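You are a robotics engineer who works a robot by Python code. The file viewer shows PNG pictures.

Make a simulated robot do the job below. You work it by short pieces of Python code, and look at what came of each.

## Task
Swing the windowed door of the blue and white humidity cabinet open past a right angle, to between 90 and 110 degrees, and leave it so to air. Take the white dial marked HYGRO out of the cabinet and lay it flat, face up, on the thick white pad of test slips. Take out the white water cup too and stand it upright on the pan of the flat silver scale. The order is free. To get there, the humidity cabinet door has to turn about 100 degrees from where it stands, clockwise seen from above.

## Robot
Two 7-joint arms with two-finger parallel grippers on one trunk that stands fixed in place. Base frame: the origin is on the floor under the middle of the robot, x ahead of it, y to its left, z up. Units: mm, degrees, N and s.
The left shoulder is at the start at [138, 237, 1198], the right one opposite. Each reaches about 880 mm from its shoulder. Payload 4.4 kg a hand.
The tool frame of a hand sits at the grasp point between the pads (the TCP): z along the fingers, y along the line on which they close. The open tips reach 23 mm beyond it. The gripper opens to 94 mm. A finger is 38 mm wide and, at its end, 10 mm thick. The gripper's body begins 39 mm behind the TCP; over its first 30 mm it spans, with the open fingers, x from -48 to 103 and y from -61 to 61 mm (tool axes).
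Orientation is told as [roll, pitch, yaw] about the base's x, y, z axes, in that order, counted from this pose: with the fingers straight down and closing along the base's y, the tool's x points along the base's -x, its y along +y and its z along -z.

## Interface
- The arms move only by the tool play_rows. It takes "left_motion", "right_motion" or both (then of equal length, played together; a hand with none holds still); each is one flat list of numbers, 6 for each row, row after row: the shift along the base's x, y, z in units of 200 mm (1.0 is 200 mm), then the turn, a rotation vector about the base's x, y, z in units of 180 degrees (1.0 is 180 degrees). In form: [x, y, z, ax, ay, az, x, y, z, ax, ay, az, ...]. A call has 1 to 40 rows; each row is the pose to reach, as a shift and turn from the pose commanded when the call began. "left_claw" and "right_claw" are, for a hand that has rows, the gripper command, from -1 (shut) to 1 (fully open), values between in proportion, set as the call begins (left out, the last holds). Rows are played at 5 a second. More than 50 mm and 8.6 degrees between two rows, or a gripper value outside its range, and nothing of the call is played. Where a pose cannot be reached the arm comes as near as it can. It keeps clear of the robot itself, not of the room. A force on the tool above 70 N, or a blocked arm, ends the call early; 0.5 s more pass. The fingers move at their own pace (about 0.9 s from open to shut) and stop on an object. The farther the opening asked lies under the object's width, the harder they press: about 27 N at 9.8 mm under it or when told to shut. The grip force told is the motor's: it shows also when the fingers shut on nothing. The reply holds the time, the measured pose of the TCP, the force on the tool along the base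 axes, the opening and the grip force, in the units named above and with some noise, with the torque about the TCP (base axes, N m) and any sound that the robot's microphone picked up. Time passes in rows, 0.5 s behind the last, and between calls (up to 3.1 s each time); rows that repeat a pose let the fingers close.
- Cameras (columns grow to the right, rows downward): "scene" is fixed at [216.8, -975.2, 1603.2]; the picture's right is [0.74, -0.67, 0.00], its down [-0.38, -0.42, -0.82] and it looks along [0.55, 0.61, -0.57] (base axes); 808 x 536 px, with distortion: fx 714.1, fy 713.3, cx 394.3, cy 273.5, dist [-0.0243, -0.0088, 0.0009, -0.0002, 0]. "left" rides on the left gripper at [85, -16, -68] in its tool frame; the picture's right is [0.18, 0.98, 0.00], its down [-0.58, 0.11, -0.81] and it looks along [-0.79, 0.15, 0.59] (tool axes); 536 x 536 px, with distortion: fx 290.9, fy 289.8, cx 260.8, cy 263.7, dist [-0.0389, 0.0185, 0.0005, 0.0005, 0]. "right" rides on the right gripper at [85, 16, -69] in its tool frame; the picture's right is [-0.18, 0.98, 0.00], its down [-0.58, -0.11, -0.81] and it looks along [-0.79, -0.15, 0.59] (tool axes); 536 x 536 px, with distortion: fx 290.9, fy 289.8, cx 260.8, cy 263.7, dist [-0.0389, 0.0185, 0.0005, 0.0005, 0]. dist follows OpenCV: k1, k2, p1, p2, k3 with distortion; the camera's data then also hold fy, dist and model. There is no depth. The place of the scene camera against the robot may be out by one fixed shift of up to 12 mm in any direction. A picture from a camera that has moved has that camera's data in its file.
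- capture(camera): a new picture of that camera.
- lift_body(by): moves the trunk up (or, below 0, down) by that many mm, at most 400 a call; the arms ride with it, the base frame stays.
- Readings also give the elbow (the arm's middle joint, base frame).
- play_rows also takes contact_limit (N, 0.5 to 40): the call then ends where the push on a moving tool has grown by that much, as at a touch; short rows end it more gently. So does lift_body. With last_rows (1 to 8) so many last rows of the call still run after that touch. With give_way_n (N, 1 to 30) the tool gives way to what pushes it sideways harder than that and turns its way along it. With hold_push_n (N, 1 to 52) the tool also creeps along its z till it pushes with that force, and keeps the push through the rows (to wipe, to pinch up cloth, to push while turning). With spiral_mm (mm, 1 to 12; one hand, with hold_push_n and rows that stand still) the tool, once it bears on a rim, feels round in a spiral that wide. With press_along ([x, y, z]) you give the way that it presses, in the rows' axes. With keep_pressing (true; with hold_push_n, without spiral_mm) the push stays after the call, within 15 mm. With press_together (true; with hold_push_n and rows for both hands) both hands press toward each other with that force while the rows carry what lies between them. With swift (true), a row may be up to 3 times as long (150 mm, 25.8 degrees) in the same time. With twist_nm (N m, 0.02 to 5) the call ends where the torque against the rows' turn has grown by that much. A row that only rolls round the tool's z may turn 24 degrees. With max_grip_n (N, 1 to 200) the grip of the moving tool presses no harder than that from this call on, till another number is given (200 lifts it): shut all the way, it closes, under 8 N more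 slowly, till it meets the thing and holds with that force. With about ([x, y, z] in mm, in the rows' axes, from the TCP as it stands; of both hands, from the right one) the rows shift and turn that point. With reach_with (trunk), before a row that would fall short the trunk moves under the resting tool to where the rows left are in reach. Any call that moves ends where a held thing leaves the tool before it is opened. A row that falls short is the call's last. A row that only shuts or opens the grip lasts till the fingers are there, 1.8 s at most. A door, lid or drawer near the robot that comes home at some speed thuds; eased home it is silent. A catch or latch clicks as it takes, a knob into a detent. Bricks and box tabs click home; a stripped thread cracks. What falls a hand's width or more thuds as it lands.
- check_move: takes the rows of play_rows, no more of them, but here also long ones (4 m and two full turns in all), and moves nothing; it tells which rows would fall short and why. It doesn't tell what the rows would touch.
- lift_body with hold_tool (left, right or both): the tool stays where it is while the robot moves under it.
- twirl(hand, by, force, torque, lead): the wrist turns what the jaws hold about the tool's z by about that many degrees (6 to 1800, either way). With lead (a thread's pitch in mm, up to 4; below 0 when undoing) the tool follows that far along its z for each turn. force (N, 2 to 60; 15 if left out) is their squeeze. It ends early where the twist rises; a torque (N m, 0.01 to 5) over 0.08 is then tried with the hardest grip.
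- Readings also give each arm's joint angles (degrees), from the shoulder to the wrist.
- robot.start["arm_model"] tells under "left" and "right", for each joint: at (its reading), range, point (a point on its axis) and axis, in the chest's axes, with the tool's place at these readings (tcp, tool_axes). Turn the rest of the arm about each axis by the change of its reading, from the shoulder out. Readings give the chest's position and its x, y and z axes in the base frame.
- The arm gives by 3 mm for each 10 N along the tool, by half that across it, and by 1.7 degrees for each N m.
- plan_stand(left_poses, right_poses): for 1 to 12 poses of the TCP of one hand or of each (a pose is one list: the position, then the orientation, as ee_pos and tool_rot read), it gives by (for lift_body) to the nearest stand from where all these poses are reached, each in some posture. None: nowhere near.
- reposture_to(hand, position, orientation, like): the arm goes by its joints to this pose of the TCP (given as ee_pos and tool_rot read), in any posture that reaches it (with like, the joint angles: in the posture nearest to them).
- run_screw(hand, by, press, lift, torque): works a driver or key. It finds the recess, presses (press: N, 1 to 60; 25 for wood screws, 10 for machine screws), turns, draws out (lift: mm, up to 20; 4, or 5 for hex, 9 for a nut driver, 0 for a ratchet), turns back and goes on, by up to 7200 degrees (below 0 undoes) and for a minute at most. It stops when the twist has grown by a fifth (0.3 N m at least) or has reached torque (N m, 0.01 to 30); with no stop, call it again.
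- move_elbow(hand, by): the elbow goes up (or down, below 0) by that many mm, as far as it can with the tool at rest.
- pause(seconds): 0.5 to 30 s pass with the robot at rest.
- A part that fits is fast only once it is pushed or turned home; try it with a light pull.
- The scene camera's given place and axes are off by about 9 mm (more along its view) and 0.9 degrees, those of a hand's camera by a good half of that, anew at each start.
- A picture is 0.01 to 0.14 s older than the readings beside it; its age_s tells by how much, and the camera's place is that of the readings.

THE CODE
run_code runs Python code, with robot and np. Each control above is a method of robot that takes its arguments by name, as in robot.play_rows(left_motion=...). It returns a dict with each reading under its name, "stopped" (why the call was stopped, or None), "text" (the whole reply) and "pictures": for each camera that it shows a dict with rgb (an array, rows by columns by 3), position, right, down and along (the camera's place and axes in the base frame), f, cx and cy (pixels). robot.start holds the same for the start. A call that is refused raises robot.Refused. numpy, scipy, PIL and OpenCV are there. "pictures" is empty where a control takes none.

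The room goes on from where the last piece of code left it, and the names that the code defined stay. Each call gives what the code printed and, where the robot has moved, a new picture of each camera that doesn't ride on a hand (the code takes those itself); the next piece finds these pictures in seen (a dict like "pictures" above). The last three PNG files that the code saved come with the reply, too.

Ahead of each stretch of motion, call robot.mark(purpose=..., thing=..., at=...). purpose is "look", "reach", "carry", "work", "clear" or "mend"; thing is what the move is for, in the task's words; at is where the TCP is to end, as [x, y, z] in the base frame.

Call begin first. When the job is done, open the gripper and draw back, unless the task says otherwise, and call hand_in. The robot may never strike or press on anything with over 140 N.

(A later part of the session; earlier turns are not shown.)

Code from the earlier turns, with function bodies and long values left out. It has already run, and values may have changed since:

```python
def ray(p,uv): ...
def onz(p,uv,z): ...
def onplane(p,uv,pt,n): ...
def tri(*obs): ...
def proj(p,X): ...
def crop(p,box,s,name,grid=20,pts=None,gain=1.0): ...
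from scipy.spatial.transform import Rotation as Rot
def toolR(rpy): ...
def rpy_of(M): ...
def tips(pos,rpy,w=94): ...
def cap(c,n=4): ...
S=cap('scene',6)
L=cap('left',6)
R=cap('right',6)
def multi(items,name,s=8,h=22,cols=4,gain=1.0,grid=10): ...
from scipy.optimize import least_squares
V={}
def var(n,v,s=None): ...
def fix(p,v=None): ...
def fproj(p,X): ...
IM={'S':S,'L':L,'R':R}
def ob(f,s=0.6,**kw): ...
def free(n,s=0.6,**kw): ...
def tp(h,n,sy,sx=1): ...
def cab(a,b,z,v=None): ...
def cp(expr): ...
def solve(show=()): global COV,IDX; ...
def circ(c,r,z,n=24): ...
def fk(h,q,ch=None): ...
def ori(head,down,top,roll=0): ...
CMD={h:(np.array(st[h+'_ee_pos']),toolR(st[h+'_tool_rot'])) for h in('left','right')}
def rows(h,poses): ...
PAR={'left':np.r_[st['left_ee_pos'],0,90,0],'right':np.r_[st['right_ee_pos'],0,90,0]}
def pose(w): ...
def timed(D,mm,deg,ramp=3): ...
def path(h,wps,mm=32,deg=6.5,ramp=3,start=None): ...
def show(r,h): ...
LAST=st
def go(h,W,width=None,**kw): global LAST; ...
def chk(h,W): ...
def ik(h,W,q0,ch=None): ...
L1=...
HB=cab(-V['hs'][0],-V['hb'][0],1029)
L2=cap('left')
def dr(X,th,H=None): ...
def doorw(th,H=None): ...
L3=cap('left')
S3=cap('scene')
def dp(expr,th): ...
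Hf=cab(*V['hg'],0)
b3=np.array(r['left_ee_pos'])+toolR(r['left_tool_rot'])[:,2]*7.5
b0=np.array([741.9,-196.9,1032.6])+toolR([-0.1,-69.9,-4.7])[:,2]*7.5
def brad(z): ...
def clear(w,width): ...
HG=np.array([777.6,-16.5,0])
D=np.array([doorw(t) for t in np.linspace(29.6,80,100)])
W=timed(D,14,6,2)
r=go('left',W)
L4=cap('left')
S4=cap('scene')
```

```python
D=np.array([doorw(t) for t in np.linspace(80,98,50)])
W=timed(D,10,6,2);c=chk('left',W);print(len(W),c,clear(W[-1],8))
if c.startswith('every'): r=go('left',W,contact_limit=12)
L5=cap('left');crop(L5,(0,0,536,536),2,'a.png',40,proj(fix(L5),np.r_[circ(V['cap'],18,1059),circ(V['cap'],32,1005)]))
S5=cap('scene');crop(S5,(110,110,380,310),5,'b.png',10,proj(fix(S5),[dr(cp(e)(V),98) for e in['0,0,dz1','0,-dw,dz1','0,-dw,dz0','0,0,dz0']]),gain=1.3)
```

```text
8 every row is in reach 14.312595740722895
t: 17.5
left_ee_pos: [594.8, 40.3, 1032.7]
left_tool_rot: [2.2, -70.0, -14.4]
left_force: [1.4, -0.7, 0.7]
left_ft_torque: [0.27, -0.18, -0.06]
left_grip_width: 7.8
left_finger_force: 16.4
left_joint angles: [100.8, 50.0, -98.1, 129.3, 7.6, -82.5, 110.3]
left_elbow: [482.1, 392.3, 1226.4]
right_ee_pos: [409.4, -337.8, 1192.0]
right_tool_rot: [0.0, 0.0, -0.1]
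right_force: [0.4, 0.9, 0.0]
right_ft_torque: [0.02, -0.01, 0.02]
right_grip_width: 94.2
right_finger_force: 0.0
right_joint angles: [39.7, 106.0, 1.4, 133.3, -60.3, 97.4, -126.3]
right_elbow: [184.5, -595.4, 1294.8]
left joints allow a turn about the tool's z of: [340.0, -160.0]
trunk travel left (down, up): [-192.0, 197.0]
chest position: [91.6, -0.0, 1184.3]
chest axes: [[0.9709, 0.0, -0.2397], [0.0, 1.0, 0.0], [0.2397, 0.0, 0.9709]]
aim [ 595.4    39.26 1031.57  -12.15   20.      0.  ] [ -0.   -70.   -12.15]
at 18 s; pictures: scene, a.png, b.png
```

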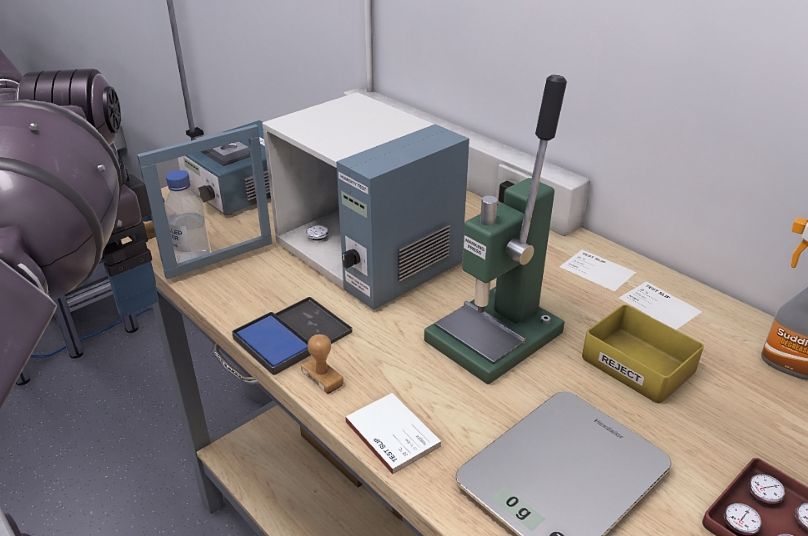

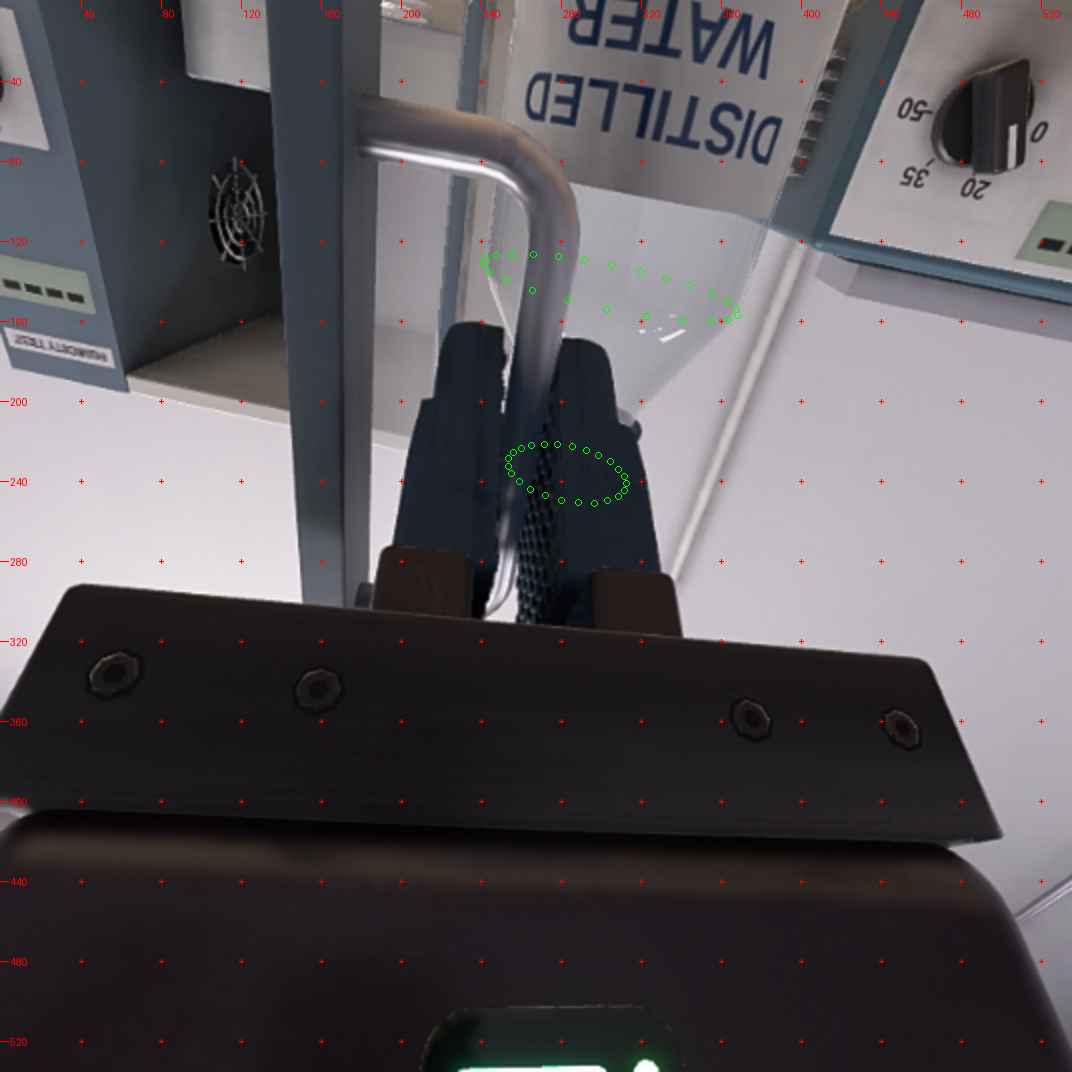

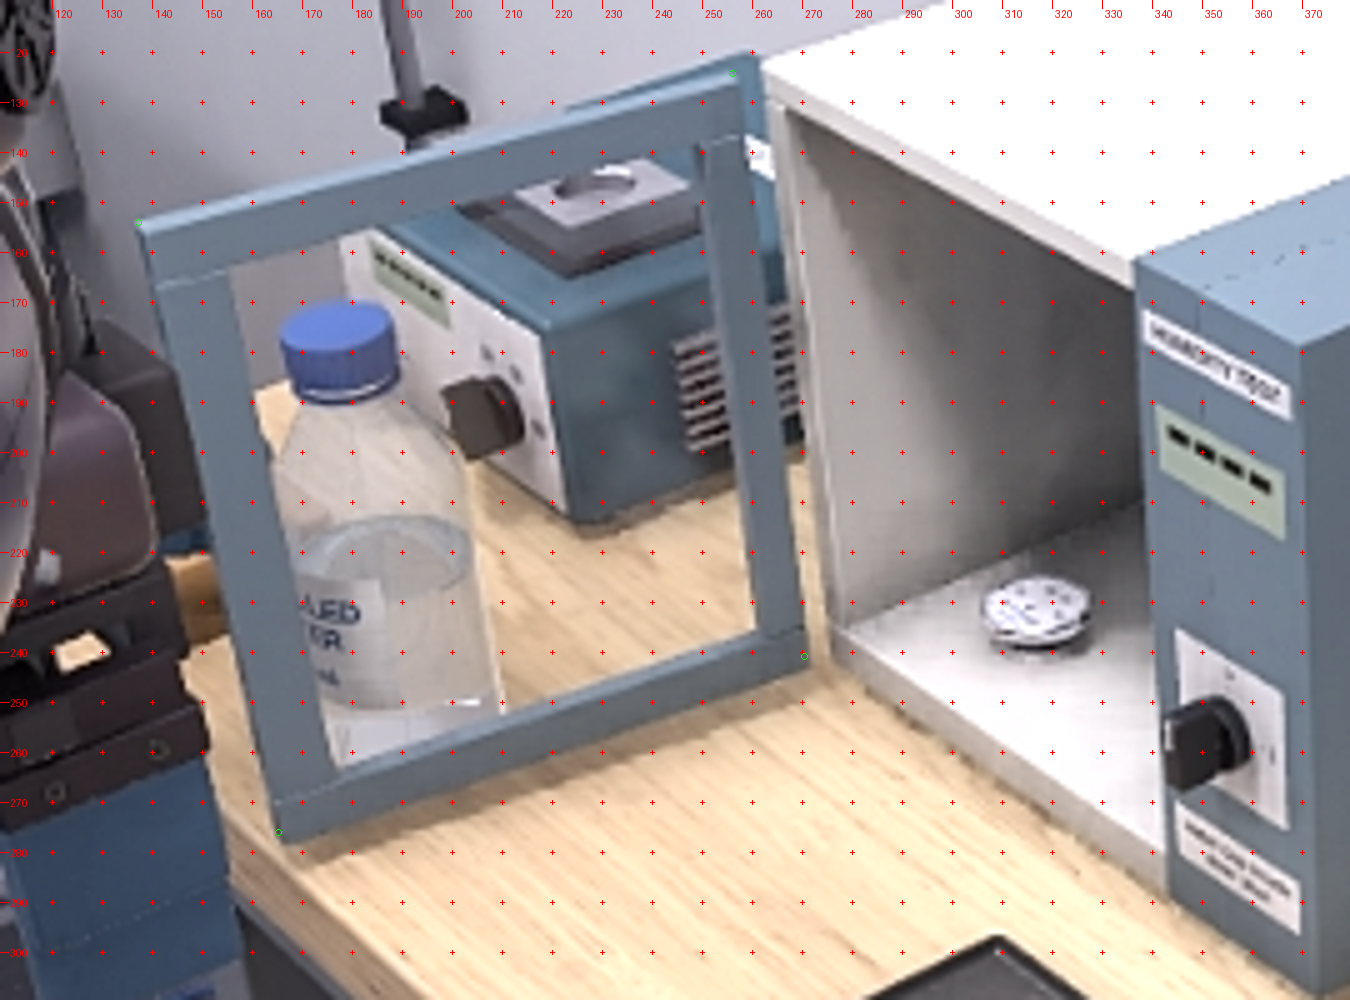

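```python
w0=PAR['left'].copy();zt=pose(w0)[1][:,2]
w1=w0.copy();w1[:3]-=zt*55
for end in ([530,150,1075,-14,25,0],[540,190,1090,-14,30,0]):
    W=path('left',[w1,end],mm=25);print(W[:6],chk('left',W))
    o=ik('left',W,r['left_joint angles']);print(o[-1][0],o[-1][1],max(x[0][3] for x in o))
crop(L3,(260,0,460,90),7,'a.png',10,gain=1.5)
crop(L2,(300,0,536,100),6,'b.png',10,gain=1.5)
multi([(L5,(112,25)),(L4,(252,20)),(L4,(145,30)),(S5,(317,232)),(L,(140,190)),(L,(50,190))],'c.png',s=10,h=24,cols=3,gain=1.1)
```

```text
[[ 591.12   39.33 1032.92  -12.15   20.      0.  ]
 [ 579.72   40.09 1036.47  -12.15   20.      0.  ]
 [ 561.47   43.12 1042.42  -12.15   20.      0.  ]
 [ 543.6    51.79 1051.74  -12.15   20.01    0.  ]
 [ 536.53   71.09 1060.36  -12.43   20.76    0.  ]
 [ 532.97   92.51 1065.91  -12.84   21.86    0.  ]] left hand would fall short: row 7, 8, 9, 10 (row 7: the arm would meet the robot's body; short by 7.0 mm and 0.0 degrees; another posture of the arm reaches the last pose; with reach_with the robot looks for a place from which the rows are in reach)
[ 143.75   52.84 -147.    144.      3.5   -66.11  146.34] 15.134841434802524 143.99999999999997
[[ 590.66   39.34 1033.01  -12.15   20.      0.  ]
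 [ 578.     40.27 1036.71  -12.15   20.      0.  ]
 [ 557.78   43.77 1042.98  -12.15   20.      0.  ]
 [ 543.73   56.42 1055.38  -12.18   20.16    0.  ]
 [ 541.86   78.79 1065.75  -12.42   21.47    0.  ]
 [ 540.93  102.46 1073.    -12.74   23.18    0.  ]] left hand would fall short: row 8, 9, 10, 11 (row 8: joint 4 at its end (1 is at the shoulder); short by 10.0 mm and 1.0 degrees; another posture of the arm reaches the last pose; with reach_with the robot looks for a place from which the rows are in reach)
[ 146.05   68.54 -147.    144.      8.1   -53.37  130.87] 8.340871535745464 143.99999999999997
at 18 s; pictures: scene, a.png, b.png, c.png
```

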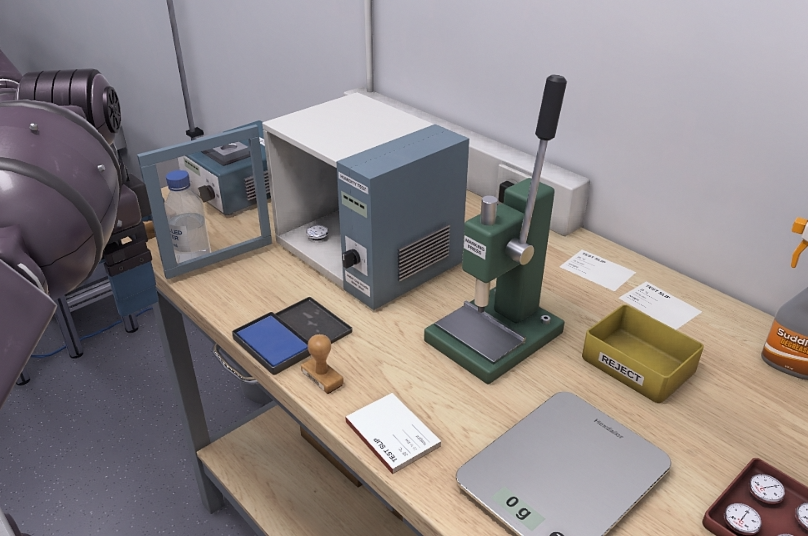

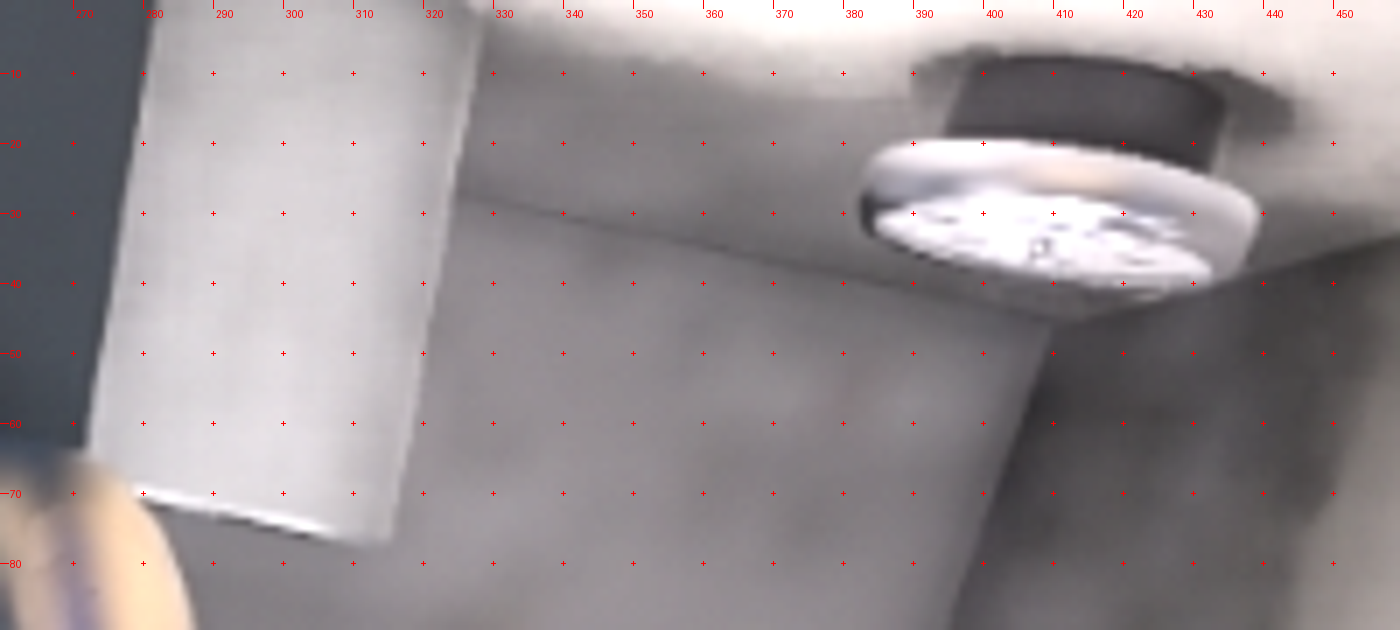

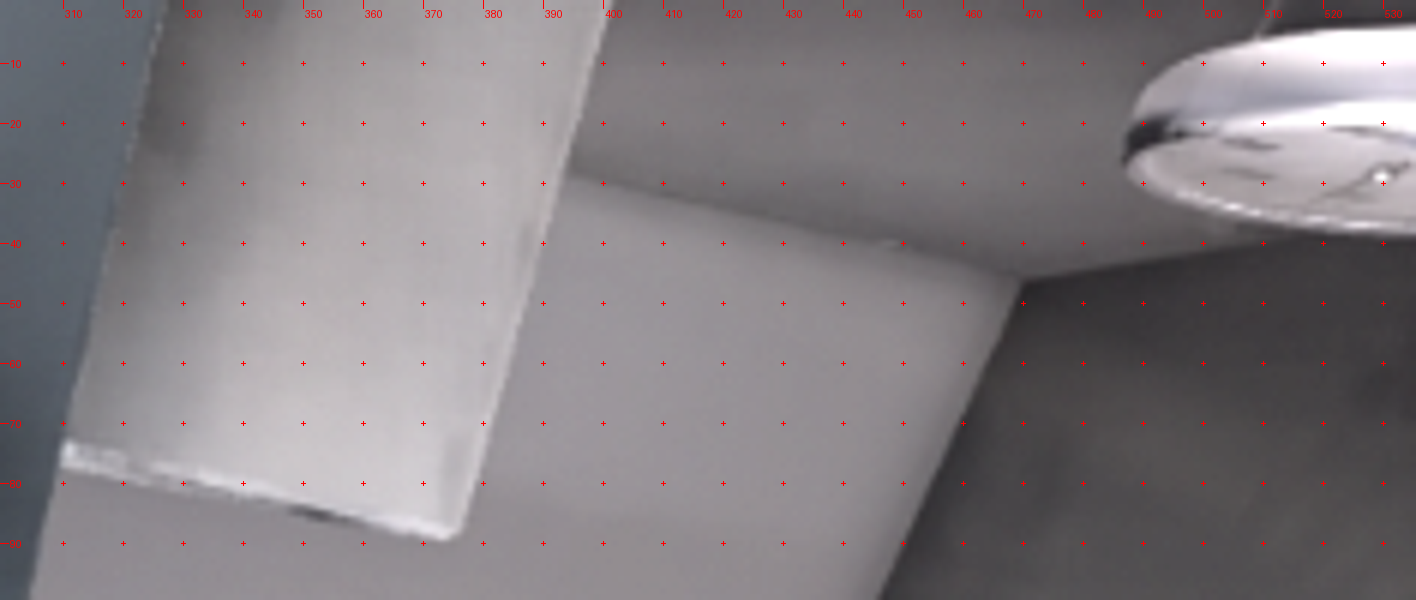

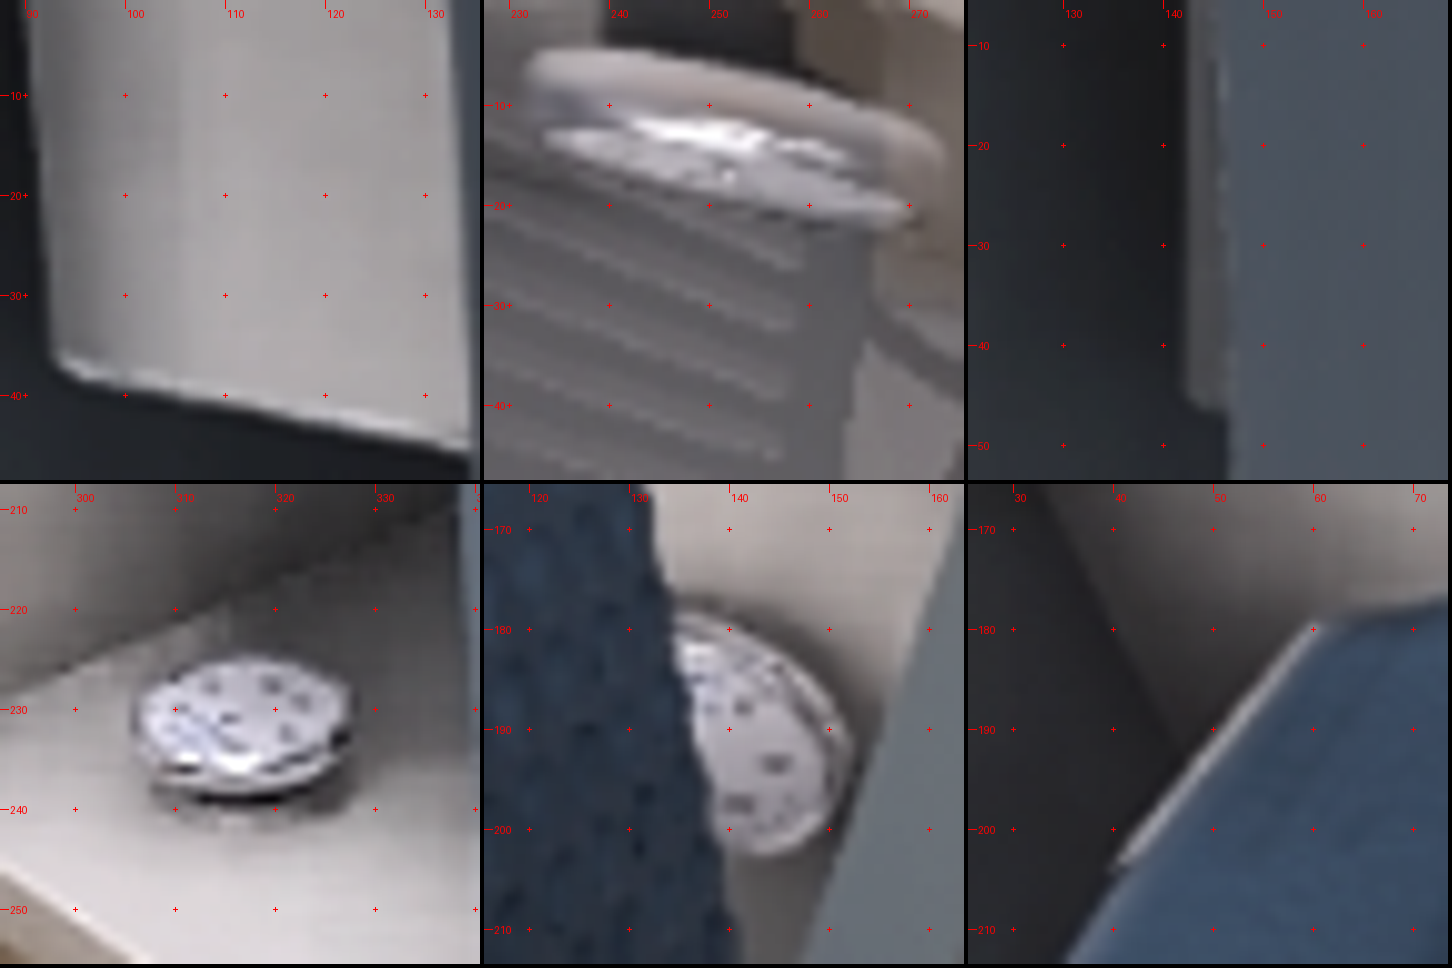

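```python
IM['L4']=L4;IM['L5']=L5;IM['S5']=S5
X,e=tri((fix(L2),(529.8,28.8)),(fix(L3),(408,35)),(fix(L4),(252,17)),(fix(S5),(316.7,230.3)));print('dial hub',X,e);DH=X
def tang(p,uv,c):
    o,d=ray(fix(p),uv);t=((c-o[:2])@d[:2])/(d[:2]@d[:2]);Q=o+d*t;return np.linalg.norm(Q[:2]-c),Q[2]
for p,uv in [(L3,(382.3,28.5)),(L3,(439.5,31)),(L3,(398,9)),(L3,(435,15)),(L2,(486.7,26)),(L4,(231.5,6.5)),(L4,(273.5,16)),(S5,(305.7,232)),(S5,(327.8,231))]: print(uv,np.array(tang(p,uv,DH[:2])))
CT=[(L1,(361.3,52)),(L2,(376.5,88)),(L3,(315.5,76.5)),(L5,(92.7,36.5)),(L4,(142.3,45.5)),(L,(40,204)),(L,(59.5,179.5)),(L2,(400,2)),(L3,(328.3,3)),(L5,(90.3,2))]
o=least_squares(lambda x:[tang(p,uv,x[:2])[0]-x[2] for p,uv in CT],[850,-155,22]);print('cup',o.x,o.fun,np.array([tang(p,uv,o.x[:2])[1] for p,uv in CT]));CUP=o.x
for p,uv in [(L5,(63,187)),(L4,(108,194))]: print('inner top right',onplane(fix(p),uv,cab(V['fx'][0],0,0),[1,0,0]))
for end in ([545,110,1130,-14,60,0],[535,130,1120,-14,65,0]):
    W=path('left',[w1,end],mm=25);print(W,chk('left',W))
    o=ik('left',W,r['left_joint angles']);print(o[-1][0],o[-1][1],max(x[0][3] for x in o),o[-1][2])
```

```text
dial hub [839.14 -74.88 935.97] [0.2079636950581938, 0.919402948798386, 0.60558880246611, 0.1885225850052111]
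(382.3, 28.5) [ 19.39 935.61]
(439.5, 31) [ 20.05 932.32]
(398, 9) [ 12.82 923.42]
(435, 15) [ 13.11 924.04]
(486.7, 26) [ 19.04 936.08]
(231.5, 6.5) [ 19.76 931.18]
(273.5, 16) [ 19.69 931.47]
(305.7, 232) [ 19.25 934.19]
(327.8, 231) [ 19.42 932.92]
cup [ 870.   -164.28   30.21] [ 1.29  1.12  1.27  0.43  0.94  1.49 -1.37 -1.72 -1.92 -1.52] [973.24 973.07 973.54 973.87 973.11 970.19 917.13 931.58 923.26 945.98]
inner top right [ 789.48 -207.4  1122.48]
inner top right [ 789.48 -209.02 1121.43]
[[ 590.82   39.84 1032.72  -12.15   20.      0.  ]
 [ 578.61   41.44 1035.74  -12.15   20.      0.  ]
 [ 559.01   44.59 1041.28  -12.15   20.      0.  ]
 [ 544.87   52.98 1054.84  -12.16   20.25    0.  ]
 [ 544.88   65.63 1073.21  -12.4    25.41    0.  ]
 [ 544.89   75.06 1085.94  -12.68   31.59    0.  ]
 [ 544.9    83.25 1096.62  -12.97   37.77    0.  ]
 [ 544.92   90.93 1106.39  -13.26   43.94    0.  ]
 [ 544.95   98.35 1115.67  -13.54   50.12    0.  ]
 [ 544.98  104.68 1123.48  -13.79   55.47    0.  ]
 [ 544.99  108.55 1128.23  -13.94   58.76    0.  ]
 [ 545.    110.   1130.    -14.     60.      0.  ]] every row is in reach
[116.56  69.33 -87.21 132.    76.38 -69.68  79.25] 0.009331094435133358 140.64716516103704 [[ 111.32  170.4  1178.71]
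 [ 137.5   235.02 1203.32]
 [ 210.74  310.66 1242.64]
 [ 404.03  464.81 1335.14]
 [ 444.68  358.25 1320.36]
 [ 466.42  129.66 1270.31]
 [ 493.01  122.95 1222.65]
 [ 545.    110.   1130.  ]]
[[ 590.94   39.8  1032.84  -12.15   20.      0.  ]
 [ 579.03   41.34 1036.12  -12.15   20.      0.  ]
 [ 559.9    44.5  1041.83  -12.15   20.      0.  ]
 [ 543.66   52.83 1054.02  -12.15   20.18    0.  ]
 [ 539.4    67.32 1070.37  -12.35   24.99    0.  ]
 [ 537.52   78.72 1081.08  -12.6    31.05    0.  ]
 [ 536.46   88.69 1089.56  -12.85   37.11    0.  ]
 [ 535.79   98.04 1097.    -13.1    43.18    0.  ]
 [ 535.37  107.08 1103.83  -13.35   49.24    0.  ]
 [ 535.13  115.95 1110.26  -13.6    55.3     0.  ]
 [ 535.03  123.57 1115.6   -13.82   60.55    0.  ]
 [ 535.    128.25 1118.81  -13.95   63.79    0.  ]
 [ 535.    130.   1120.    -14.     65.      0.  ]] every row is in reach
[116.1   72.06 -88.17 132.6   81.28 -69.51  75.37] 0.008599575462546466 142.08998614612645 [[ 111.32  170.4  1178.71]
 [ 137.54  235.06 1203.15]
 [ 206.94  314.47 1242.04]
 [ 392.41  478.59 1333.35]
 [ 437.48  373.93 1317.85]
 [ 468.58  146.63 1266.83]
 [ 491.04  140.95 1216.97]
 [ 535.    130.   1120.  ]]
at 18 s; pictures: scene
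```

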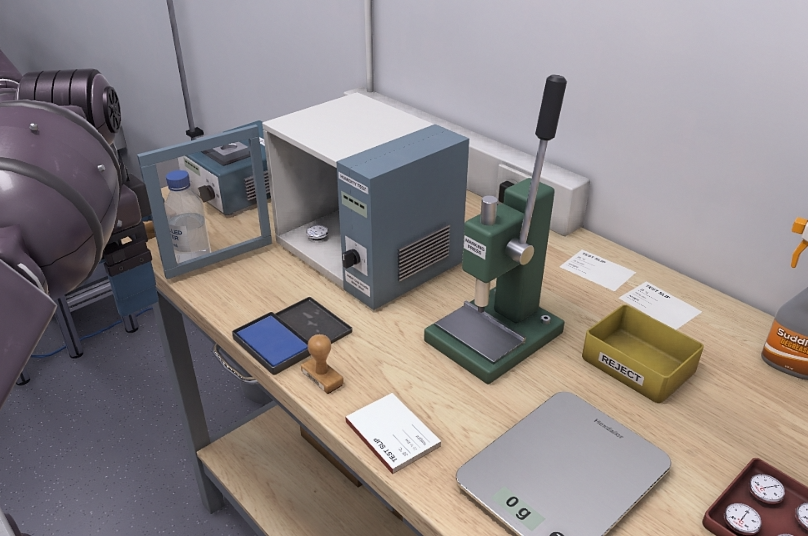

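```python
Sf=fix(S)
PADC=np.mean([V['p%d'%i] for i in(1,2,3,4)],0);print('pad',PADC)
for z in(915,922): print(z,[onz(Sf,uv,z)[:2] for uv in[(563,386),(677,460),(450,478),(600,536),(522,509),(556,538),(575,462)]])
print('stamp',tri((Sf,(319.5,345)),(fix(R),(282.5,228))))
q0=LAST['right_joint angles']
for roll in(180,-180):
    W=path('right',[[640,-190,1090,10,45,roll*.72],[770,-103,995,16,28,roll]],deg=7.5)
    print(roll,len(W),chk('right',W))
    o=ik('right',W,q0)
    for w,(q,e,Pn) in list(zip(W,o))[::-6][::-1]: print(w.round(),q.round(),round(e,1),Pn[3].round(),Pn[5].round())
    X=[[832,-77,952,16,30,roll],[720,-130,1010,16,30,roll],[660,-350,1050,0,30,roll],[640,-493,940,-15,30,roll],[740,-130,1000,-15,25,roll],[858,-160,955,-20,22,roll],[858,-160,955,-30,22,roll],[700,-150,1020,-10,22,roll],[680,-400,1050,-20,22,roll],[720,-690,960,-35,22,roll]]
    for w,(q,e,Pn) in zip(X,ik('right',X,o[-1][0])): print('   ',w,q.round(),round(e,1),Pn[3].round(),Pn[5].round())
    print(chk('right',list(W[::-3][::-1])+X))
```

```text
pad [ 645.17 -491.38  909.6 ]
915 [array([ 863.22, -593.21]), array([ 862.05, -764.22]), array([ 640.64, -598.86]), array([ 705.24, -763.35]), array([ 669.66, -683.67]), array([ 667.96, -732.68]), array([ 768.67, -683.02])]
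922 [array([ 856.67, -597.06]), array([ 855.52, -766.3 ]), array([ 636.39, -602.65]), array([ 700.32, -765.44]), array([ 665.12, -686.58]), array([ 663.43, -735.08]), array([ 763.1 , -685.94])]
stamp (array([ 640.39, -350.07,  960.85]), [0.6544151530924018, 0.6544151530922477])
180 27 every row is in reach
[ 424. -329. 1191.    1.   86.   12.] [  51.  100.   -8.  134.  -66.   99. -111.] 0.1 [ 211. -599. 1268.] [ 412. -329. 1352.]
[ 493. -285. 1167.    4.   70.   56.] [ 63.  86. -21. 135. -88.  97. -63.] 0.0 [ 288. -583. 1214.] [ 439. -289. 1320.]
[ 580. -229. 1123.    7.   55.  101.] [  64.   70.  -29.  130. -116.   92.  -21.] 0.0 [ 356. -540. 1137.] [ 487. -241. 1256.]
[ 678. -165. 1066.   12.   39.  146.] [  58.   49.  -31.  118. -146.   82.   13.] 0.0 [ 393. -463. 1029.] [ 556. -190. 1169.]
[ 770. -103.  995.   16.   28.  180.] [  54.   30.  -28.   97. -164.   61.   33.] 0.0 [ 397. -365.  947.] [ 633. -143. 1071.]
    [832, -77, 952, 16, 30, 180] [  60.   24.  -30.   78. -164.   51.   30.] 0.1 [ 425. -318.  961.] [ 697. -116. 1033.]
    [720, -130, 1010, 16, 30, 180] [  50.   34.  -26.  109. -161.   68.   34.] 0.1 [ 373. -400.  943.] [ 585. -169. 1091.]
    [660, -350, 1050, 0, 30, 180] [  32.   51.   -2.  120. -152.   72.   34.] 0.1 [ 266. -516.  962.] [ 520. -350. 1131.]
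    [640, -493, 940, -15, 30, 180] [  16.   48.    6.  109. -161.   57.   35.] 0.1 [ 176. -521.  930.] [ 505. -457. 1021.]
    [740, -130, 1000, -15, 25, 180] [  87.   49.  -81.  103. -164.   83.  101.] 1.5 [ 472. -405. 1150.] [ 599.  -92. 1070.]
    [858, -160, 955, -20, 22, 180] [  91.   39.  -90.   72. -164.   66.  105.] 0.1 [ 495. -343. 1143.] [ 717. -109. 1016.]
    [858, -160, 955, -30, 22, 180] [  91.   35.  -89.   67. -161.   75.  106.] 0.0 [ 500. -318. 1136.] [ 728.  -85. 1016.]
    [700, -150, 1020, -10, 22, 180] [  99.   56.  -98.  114. -164.   80.  113.] 0.2 [ 462. -425. 1227.] [ 552. -124. 1081.]
    [680, -400, 1050, -20, 22, 180] [  78.   88.  -78.  118. -164.   64.  100.] 5.4 [ 303. -574. 1229.] [ 541. -348. 1116.]
    [720, -690, 960, -35, 22, 180] [  42.   79.  -40.   74. -164.   36.   82.] 6.2 [ 265. -588. 1118.] [ 599. -607. 1028.]
right hand would fall short: row 13, 14, 15, 16, 17, 18, 19 (row 13: joint 7 at its end (1 is at the shoulder); short by 70.0 mm and 136.0 degrees; another posture of the arm reaches the last pose; with reach_with the robot looks for a place from which the rows are in reach)
-180 30 right hand would fall short: row 10, 11, 12, 13, 14, 15, 16, 17, 18, 19, 20, 21, 22, 23, 24, 25, 26, 27 (row 10: joint 7 at its end (1 is at the shoulder); short by 8.0 mm and 4.0 degrees; another posture of the arm reaches the last pose; with reach_with the robot looks for a place from which the rows are in reach)
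[ 452. -312. 1184.    2.   79.  -31.] [  56.   90.  -10.  134.  -75.  103. -150.] 0.0 [ 257. -594. 1223.] [ 421. -313. 1343.]
[ 519. -269. 1155.    5.   65.  -70.] [ 165.   83. -147.  138.  -99.   51. -172.] 18.4 [ 256. -504. 1442.] [ 437. -253. 1286.]
[ 598. -217. 1113.    8.   52. -110.] [ 151.   64. -147.  132. -140.   38. -172.] 25.4 [ 347. -419. 1459.] [ 482. -216. 1212.]
[ 687. -159. 1059.   12.   38. -150.] [ 141.   42. -147.  117. -164.   40. -172.] 41.1 [ 431. -296. 1432.] [ 552. -152. 1140.]
[ 770. -103.  995.   16.   28. -180.] [ 132.   23. -147.  100. -164.   50. -172.] 108.9 [ 476. -187. 1361.] [ 595.  -70. 1057.]
    [832, -77, 952, 16, 30, -180] [ 125.   20. -147.   82. -164.   37. -172.] 116.8 [ 494. -178. 1306.] [ 665.  -60. 1027.]
    [720, -130, 1010, 16, 30, -180] [ 136.   26. -147.  112. -164.   57. -172.] 103.4 [ 463. -197. 1388.] [ 542.  -83. 1069.]
    [660, -350, 1050, 0, 30, -180] [ 128.   49. -147.  123. -164.   80. -172.] 123.1 [ 455. -359. 1363.] [ 503. -209. 1053.]
    [640, -493, 940, -15, 30, -180] [ 108.   57. -147.  106. -164.   78. -172.] 141.0 [ 452. -435. 1259.] [ 532. -332.  937.]
    [740, -130, 1000, -15, 25, -180] [ 130.   28. -147.  107. -160.   65. -172.] 103.7 [ 482. -219. 1353.] [ 564. -104. 1036.]
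    [858, -160, 955, -20, 22, -180] [ 117.   27. -147.   79. -164.   51. -172.] 118.2 [ 507. -241. 1269.] [ 686. -143.  988.]
    [858, -160, 955, -30, 22, -180] [ 116.   28. -147.   79. -164.   52. -172.] 112.0 [ 508. -247. 1267.] [ 685. -152.  984.]
    [700, -150, 1020, -10, 22, -180] [ 133.   28. -147.  116. -158.   74. -172.] 97.0 [ 473. -217. 1374.] [ 517. -105. 1048.]
    [680, -400, 1050, -20, 22, -180] [ 122.   55. -147.  115. -164.   84. -172.] 105.4 [ 449. -401. 1333.] [ 541. -264. 1028.]
    [720, -690, 960, -35, 22, -180] [  91.   59. -147.   50. -164.   35. -172.] 97.7 [ 431. -473. 1175.] [ 659. -598.  945.]
right hand would fall short: row 4, 5, 6, 7, 8, 9, 14, 15, 16, 17, 18, 19, 20 (row 4: joint 7 at its end (1 is at the shoulder); short by 39.0 mm and 19.0 degrees; another posture of the arm reaches the last pose; with reach_with the robot looks for a place from which the rows are in reach)
at 18 s; pictures: scene
```

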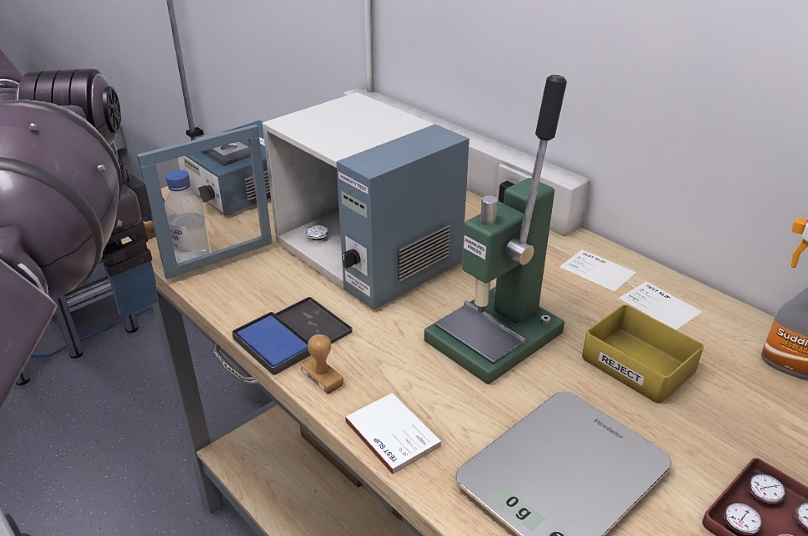

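```python
T0=[690,-150,1055,14,28,180]
q1,e,Pn=ik('right',[T0],[90,50,-70,110,30,-65,-95])[0];print(q1,e,Pn[3])
for t in np.linspace(0,1,11):
    q=np.array(q0)*(1-t)+q1*t;Pn,M=fk('right',q);print(round(t,1),'tcp',Pn[-1].round(),'z',M[:,2],'cam',(Pn[-1]+M@[95,16,-69]).round(),'wr',Pn[5].round(),'el',Pn[3].round())
roll=180
X=[[770,-103,995,16,28,roll],[832,-77,952,16,30,roll],[720,-130,1010,16,30,roll],[660,-350,1050,0,30,roll],[640,-493,940,-15,30,roll],[740,-130,1000,-15,25,roll],[858,-160,955,-20,22,roll],[858,-160,955,-30,22,roll],[700,-150,1020,-10,22,roll],[680,-400,1050,-20,22,roll],[755,-680,960,-30,22,roll]]
for w,(q,e,Pn) in zip(X,ik('right',X,q1)): print('   ',w,q.round(),round(e,1),Pn[3].round(),Pn[5].round())
print(rpy_of(pose(T0)[1]))
```

```text
[ 83.12  66.23 -72.61 118.67  23.13 -57.19 -99.  ] 0.03934242503516321 [ 409.86 -497.47 1181.66]
0.0 tcp [ 408. -339. 1192.] z [-0.  0. -1.] cam [ 313. -323. 1261.] wr [ 408. -339. 1354.] el [ 184. -597. 1294.]
0.1 tcp [ 425. -288. 1183.] z [-0.02  0.36 -0.93] cam [ 332. -293. 1257.] wr [ 428. -347. 1334.] el [ 200. -601. 1272.]
0.2 tcp [ 445. -242. 1191.] z [-0.02  0.66 -0.75] cam [ 356. -263. 1265.] wr [ 448. -348. 1312.] el [ 218. -601. 1251.]
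0.3 tcp [ 472. -204. 1208.] z [ 0.03  0.86 -0.5 ] cam [ 386. -238. 1282.] wr [ 468. -344. 1289.] el [ 239. -599. 1232.]
0.4 tcp [ 507. -178. 1225.] z [ 0.12  0.96 -0.25] cam [ 426. -220. 1301.] wr [ 487. -333. 1266.] el [ 262. -593. 1215.]
0.5 tcp [ 549. -162. 1234.] z [ 0.27  0.96 -0.05] cam [ 473. -208. 1312.] wr [ 505. -317. 1242.] el [ 287. -584. 1202.]
0.6 tcp [ 595. -152. 1227.] z [0.46 0.89 0.05] cam [ 526. -200. 1311.] wr [ 520. -296. 1218.] el [ 312. -572. 1191.]
0.7 tcp [ 637. -147. 1202.] z [0.64 0.77 0.04] cam [ 578. -192. 1294.] wr [ 533. -271. 1196.] el [ 337. -557. 1184.]
0.8 tcp [ 670. -144. 1161.] z [ 0.79  0.61 -0.08] cam [ 624. -184. 1262.] wr [ 542. -243. 1173.] el [ 363. -540. 1180.]
0.9 tcp [ 688. -144. 1109.] z [ 0.86  0.43 -0.27] cam [ 658. -176. 1219.] wr [ 548. -214. 1152.] el [ 387. -520. 1179.]
1.0 tcp [ 690. -150. 1055.] z [ 0.86  0.21 -0.47] cam [ 678. -169. 1171.] wr [ 551. -185. 1131.] el [ 410. -497. 1182.]
    [770, -103, 995, 16, 28, 180] [  83.   53.  -75.   98.   20.  -48. -102.] 0.1 [ 455. -433. 1138.] [ 632. -142. 1071.]
    [832, -77, 952, 16, 30, 180] [  84.   42.  -78.   79.   23.  -40. -106.] 0.1 [ 480. -373. 1118.] [ 697. -116. 1033.]
    [720, -130, 1010, 16, 30, 180] [  82.   60.  -75.  110.   22.  -52. -101.] 0.1 [ 430. -472. 1157.] [ 585. -169. 1091.]
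    [660, -350, 1050, 0, 30, 180] [ 76.  91. -74. 122.  24. -47. -93.] 0.1 [ 284. -582. 1236.] [ 520. -350. 1131.]
    [640, -493, 940, -15, 30, 180] [ 60.  93. -76. 111.   5. -43. -73.] 0.2 [ 250. -598. 1211.] [ 505. -457. 1021.]
    [740, -130, 1000, -15, 25, 180] [ 84.  48. -76. 103.  14. -84. -82.] 0.2 [ 467. -408. 1130.] [ 598.  -92. 1068.]
    [858, -160, 955, -20, 22, 180] [ 84.  38. -78.  72.  10. -68. -83.] 0.1 [ 485. -351. 1106.] [ 717. -109. 1016.]
    [858, -160, 955, -30, 22, 180] [ 85.  34. -77.  67.  11. -76. -81.] 0.0 [ 492. -324. 1102.] [ 728.  -85. 1016.]
    [700, -150, 1020, -10, 22, 180] [ 83.  55. -77. 114.  10. -84. -82.] 0.1 [ 446. -448. 1146.] [ 552. -124. 1081.]
    [680, -400, 1050, -20, 22, 180] [ 77.  87. -77. 118.  14. -64. -79.] 0.1 [ 302. -575. 1224.] [ 539. -349. 1111.]
    [755, -680, 960, -30, 22, 180] [ 66.  81. -78.  68.   8. -27. -74.] 0.2 [ 313. -571. 1170.] [ 625. -605. 1021.]
[   0.   62. -166.]
at 18 s; pictures: none, as the robot has not moved
```

```python
def brief(r,h):
    print(' | '.join(l for l in r['text'].split('\n') if not l.startswith({'left':'right','right':'left'}[h]) and not l.startswith(('chest axes','trunk','left joints','right joints'))))
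def go(h,W,width=None,**kw):
    global LAST
    a={h+'_motion':rows(h,[pose(w) for w in W])}
    if width is not None: a[h+'_claw']=float(width/47-1)
    r=robot.play_rows(**a,**kw);LAST=r
    if r['stopped']:
        PAR[h]=np.array(min(W,key=lambda w:np.linalg.norm(np.array(w[:3])-r[h+'_ee_pos'])),float);PAR[h][:3]=r[h+'_ee_pos']
    else: PAR[h]=np.array(W[-1],float)
    CMD[h]=pose(PAR[h]);brief(r,h);print('  stopped',r['stopped'],'aim',PAR[h],rpy_of(CMD[h][1]));return r
end=[535,130,1120,-14,65,0]
robot.mark(purpose='clear',thing='handle of the humidity cabinet door',at=end[:3])
r=go('left',[PAR['left']],21)
if r['left_grip_width']>17:
    wa=w0.copy();wa[:3]-=zt*30
    r=go('left',path('left',[wa,w1,end],mm=25))
    if not r['stopped']:
        robot.mark(purpose='reach',thing='white dial marked HYGRO',at=[832,-77,952])
        r=robot.reposture_to(hand='right',position=[float(x) for x in T0[:3]],orientation=[float(x) for x in rpy_of(pose(T0)[1])],like=[float(x) for x in q1]);LAST=r
        print(r['text']);PAR['right']=np.array(T0,float);CMD['right']=pose(T0)
        R1=cap('right');crop(R1,(0,0,536,536),2,'a.png',40)
```

```text
t: 18.4 | left_ee_pos: [594.8, 40.3, 1032.9] | left_tool_rot: [-0.5, -69.9, -11.9] | left_force: [0.7, 0.5, -0.5] | left_mean force: [0.01, -0.62, -0.26] | left_ft_torque: [0.01, -0.01, 0.0] | left_grip_width: 21.1 | left_finger_force: 0.1 | left_joint angles: [100.5, 50.2, -97.7, 129.3, 7.4, -82.1, 110.8] | left_elbow: [482.1, 387.8, 1224.4] | chest position: [91.4, -0.0, 1184.3]
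  stopped None aim [ 595.4    39.26 1031.57  -12.15   20.      0.  ] [ -0.   -70.   -12.15]
t: 21.3 | left_ee_pos: [533.7, 131.5, 1120.3] | left_tool_rot: [-0.3, -24.8, -13.8] | left_force: [-0.2, 0.2, 0.1] | left_ft_torque: [-0.01, -0.03, -0.01] | left_grip_width: 21.1 | left_finger_force: 0.0 | left_joint angles: [118.1, 72.3, -90.4, 132.7, 82.1, -68.4, 75.6] | left_elbow: [391.0, 474.1, 1342.0] | chest position: [91.6, 0.1, 1184.0]
  stopped None aim [ 535.  130. 1120.  -14.   65.    0.] [  0. -25. -14.]
t: 26.2
left_ee_pos: [533.7, 131.2, 1120.3]
left_tool_rot: [-0.2, -24.8, -13.8]
left_force: [-0.3, 0.1, -0.8]
left_ft_torque: [-0.01, -0.03, 0.0]
left_grip_width: 21.1
left_finger_force: 0.1
left_joint angles: [118.0, 72.2, -90.4, 132.6, 81.9, -68.3, 75.6]
left_elbow: [391.0, 474.1, 1342.0]
right_ee_pos: [690.1, -150.3, 1054.3]
right_tool_rot: [0.2, 61.7, -166.1]
right_force: [-0.1, -0.7, -0.4]
right_ft_torque: [0.0, 0.0, 0.0]
right_grip_width: 94.2
right_finger_force: 0.0
right_joint angles: [82.4, 66.0, -71.7, 118.7, 23.3, -57.8, -99.6]
right_elbow: [411.0, -498.1, 1179.9]
trunk travel left (down, up): [-192.0, 197.0]
chest position: [91.2, -0.0, 1184.4]
chest axes: [[0.971, 0.0, -0.239], [0.0, 1.0, 0.0], [0.239, 0.0, 0.971]]
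at 26 s; pictures: scene, a.png
```

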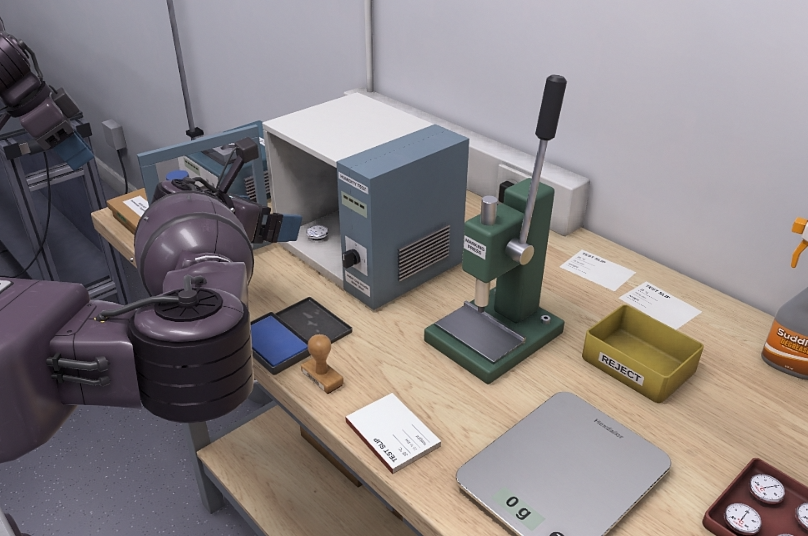

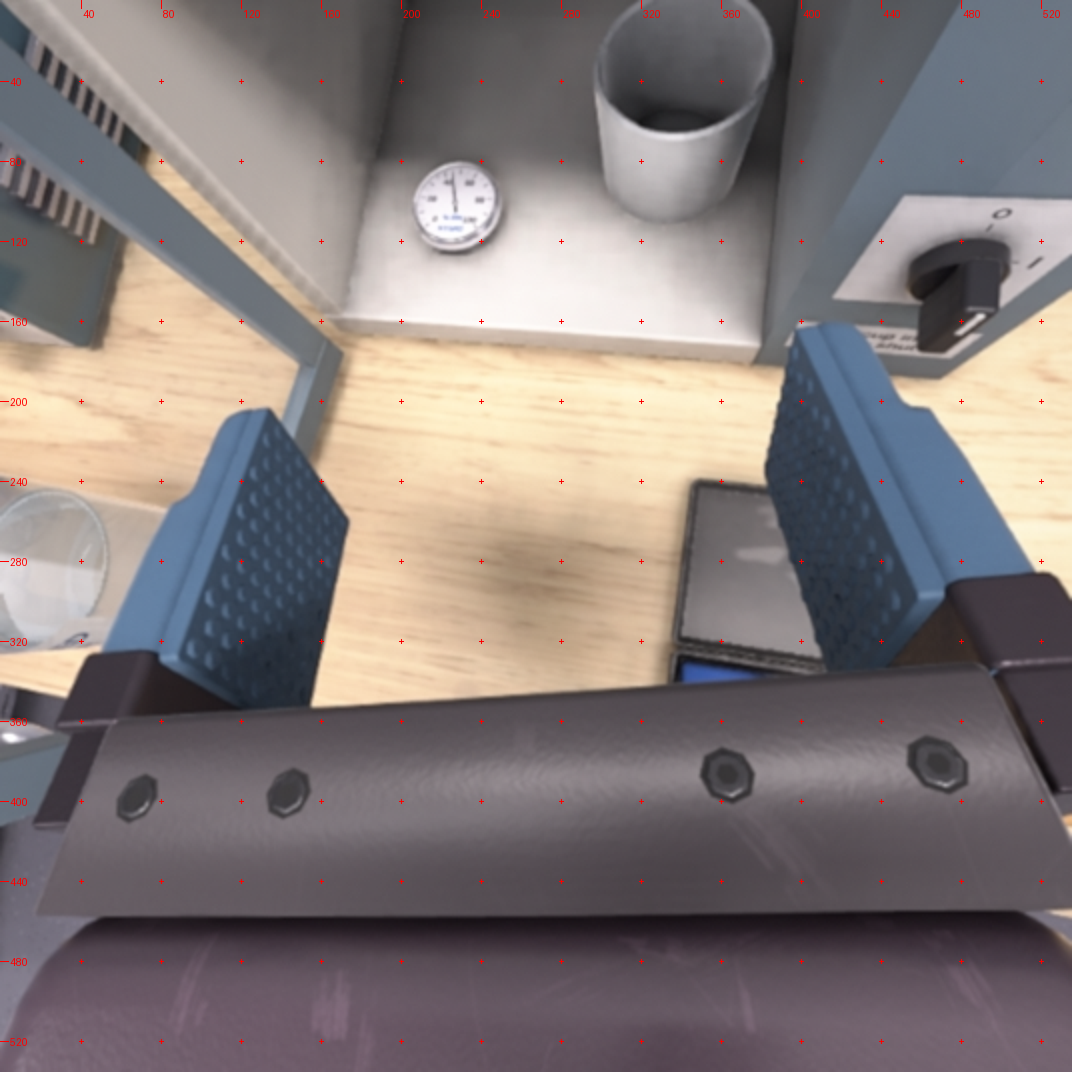

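```python
IM['R1']=R1;F=fix(R1)
pts=np.r_[circ(CUP,31.2,973.3),circ(CUP,28.3,922),circ(DH,19.6,935),[DH,cab(11.5,-10.5,923),cab(11.5,-192,923),cab(100,-192,923),cab(100,-10.5,923),cp('fx-.5,-k0,kz1')(V),cp('fx-.5,-k0,kz0')(V),cp('fx,-cr,cz0')(V),V['ink']]]
crop(R1,(280,0,480,250),5,'a.png',10,proj(F,pts))
crop(R1,(140,30,290,200),7,'b.png',10,proj(F,pts))
crop(R1,(280,0,420,130),9,'c.png',10,gain=1.6)
```

```text
at 26 s; pictures: a.png, b.png, c.png
```

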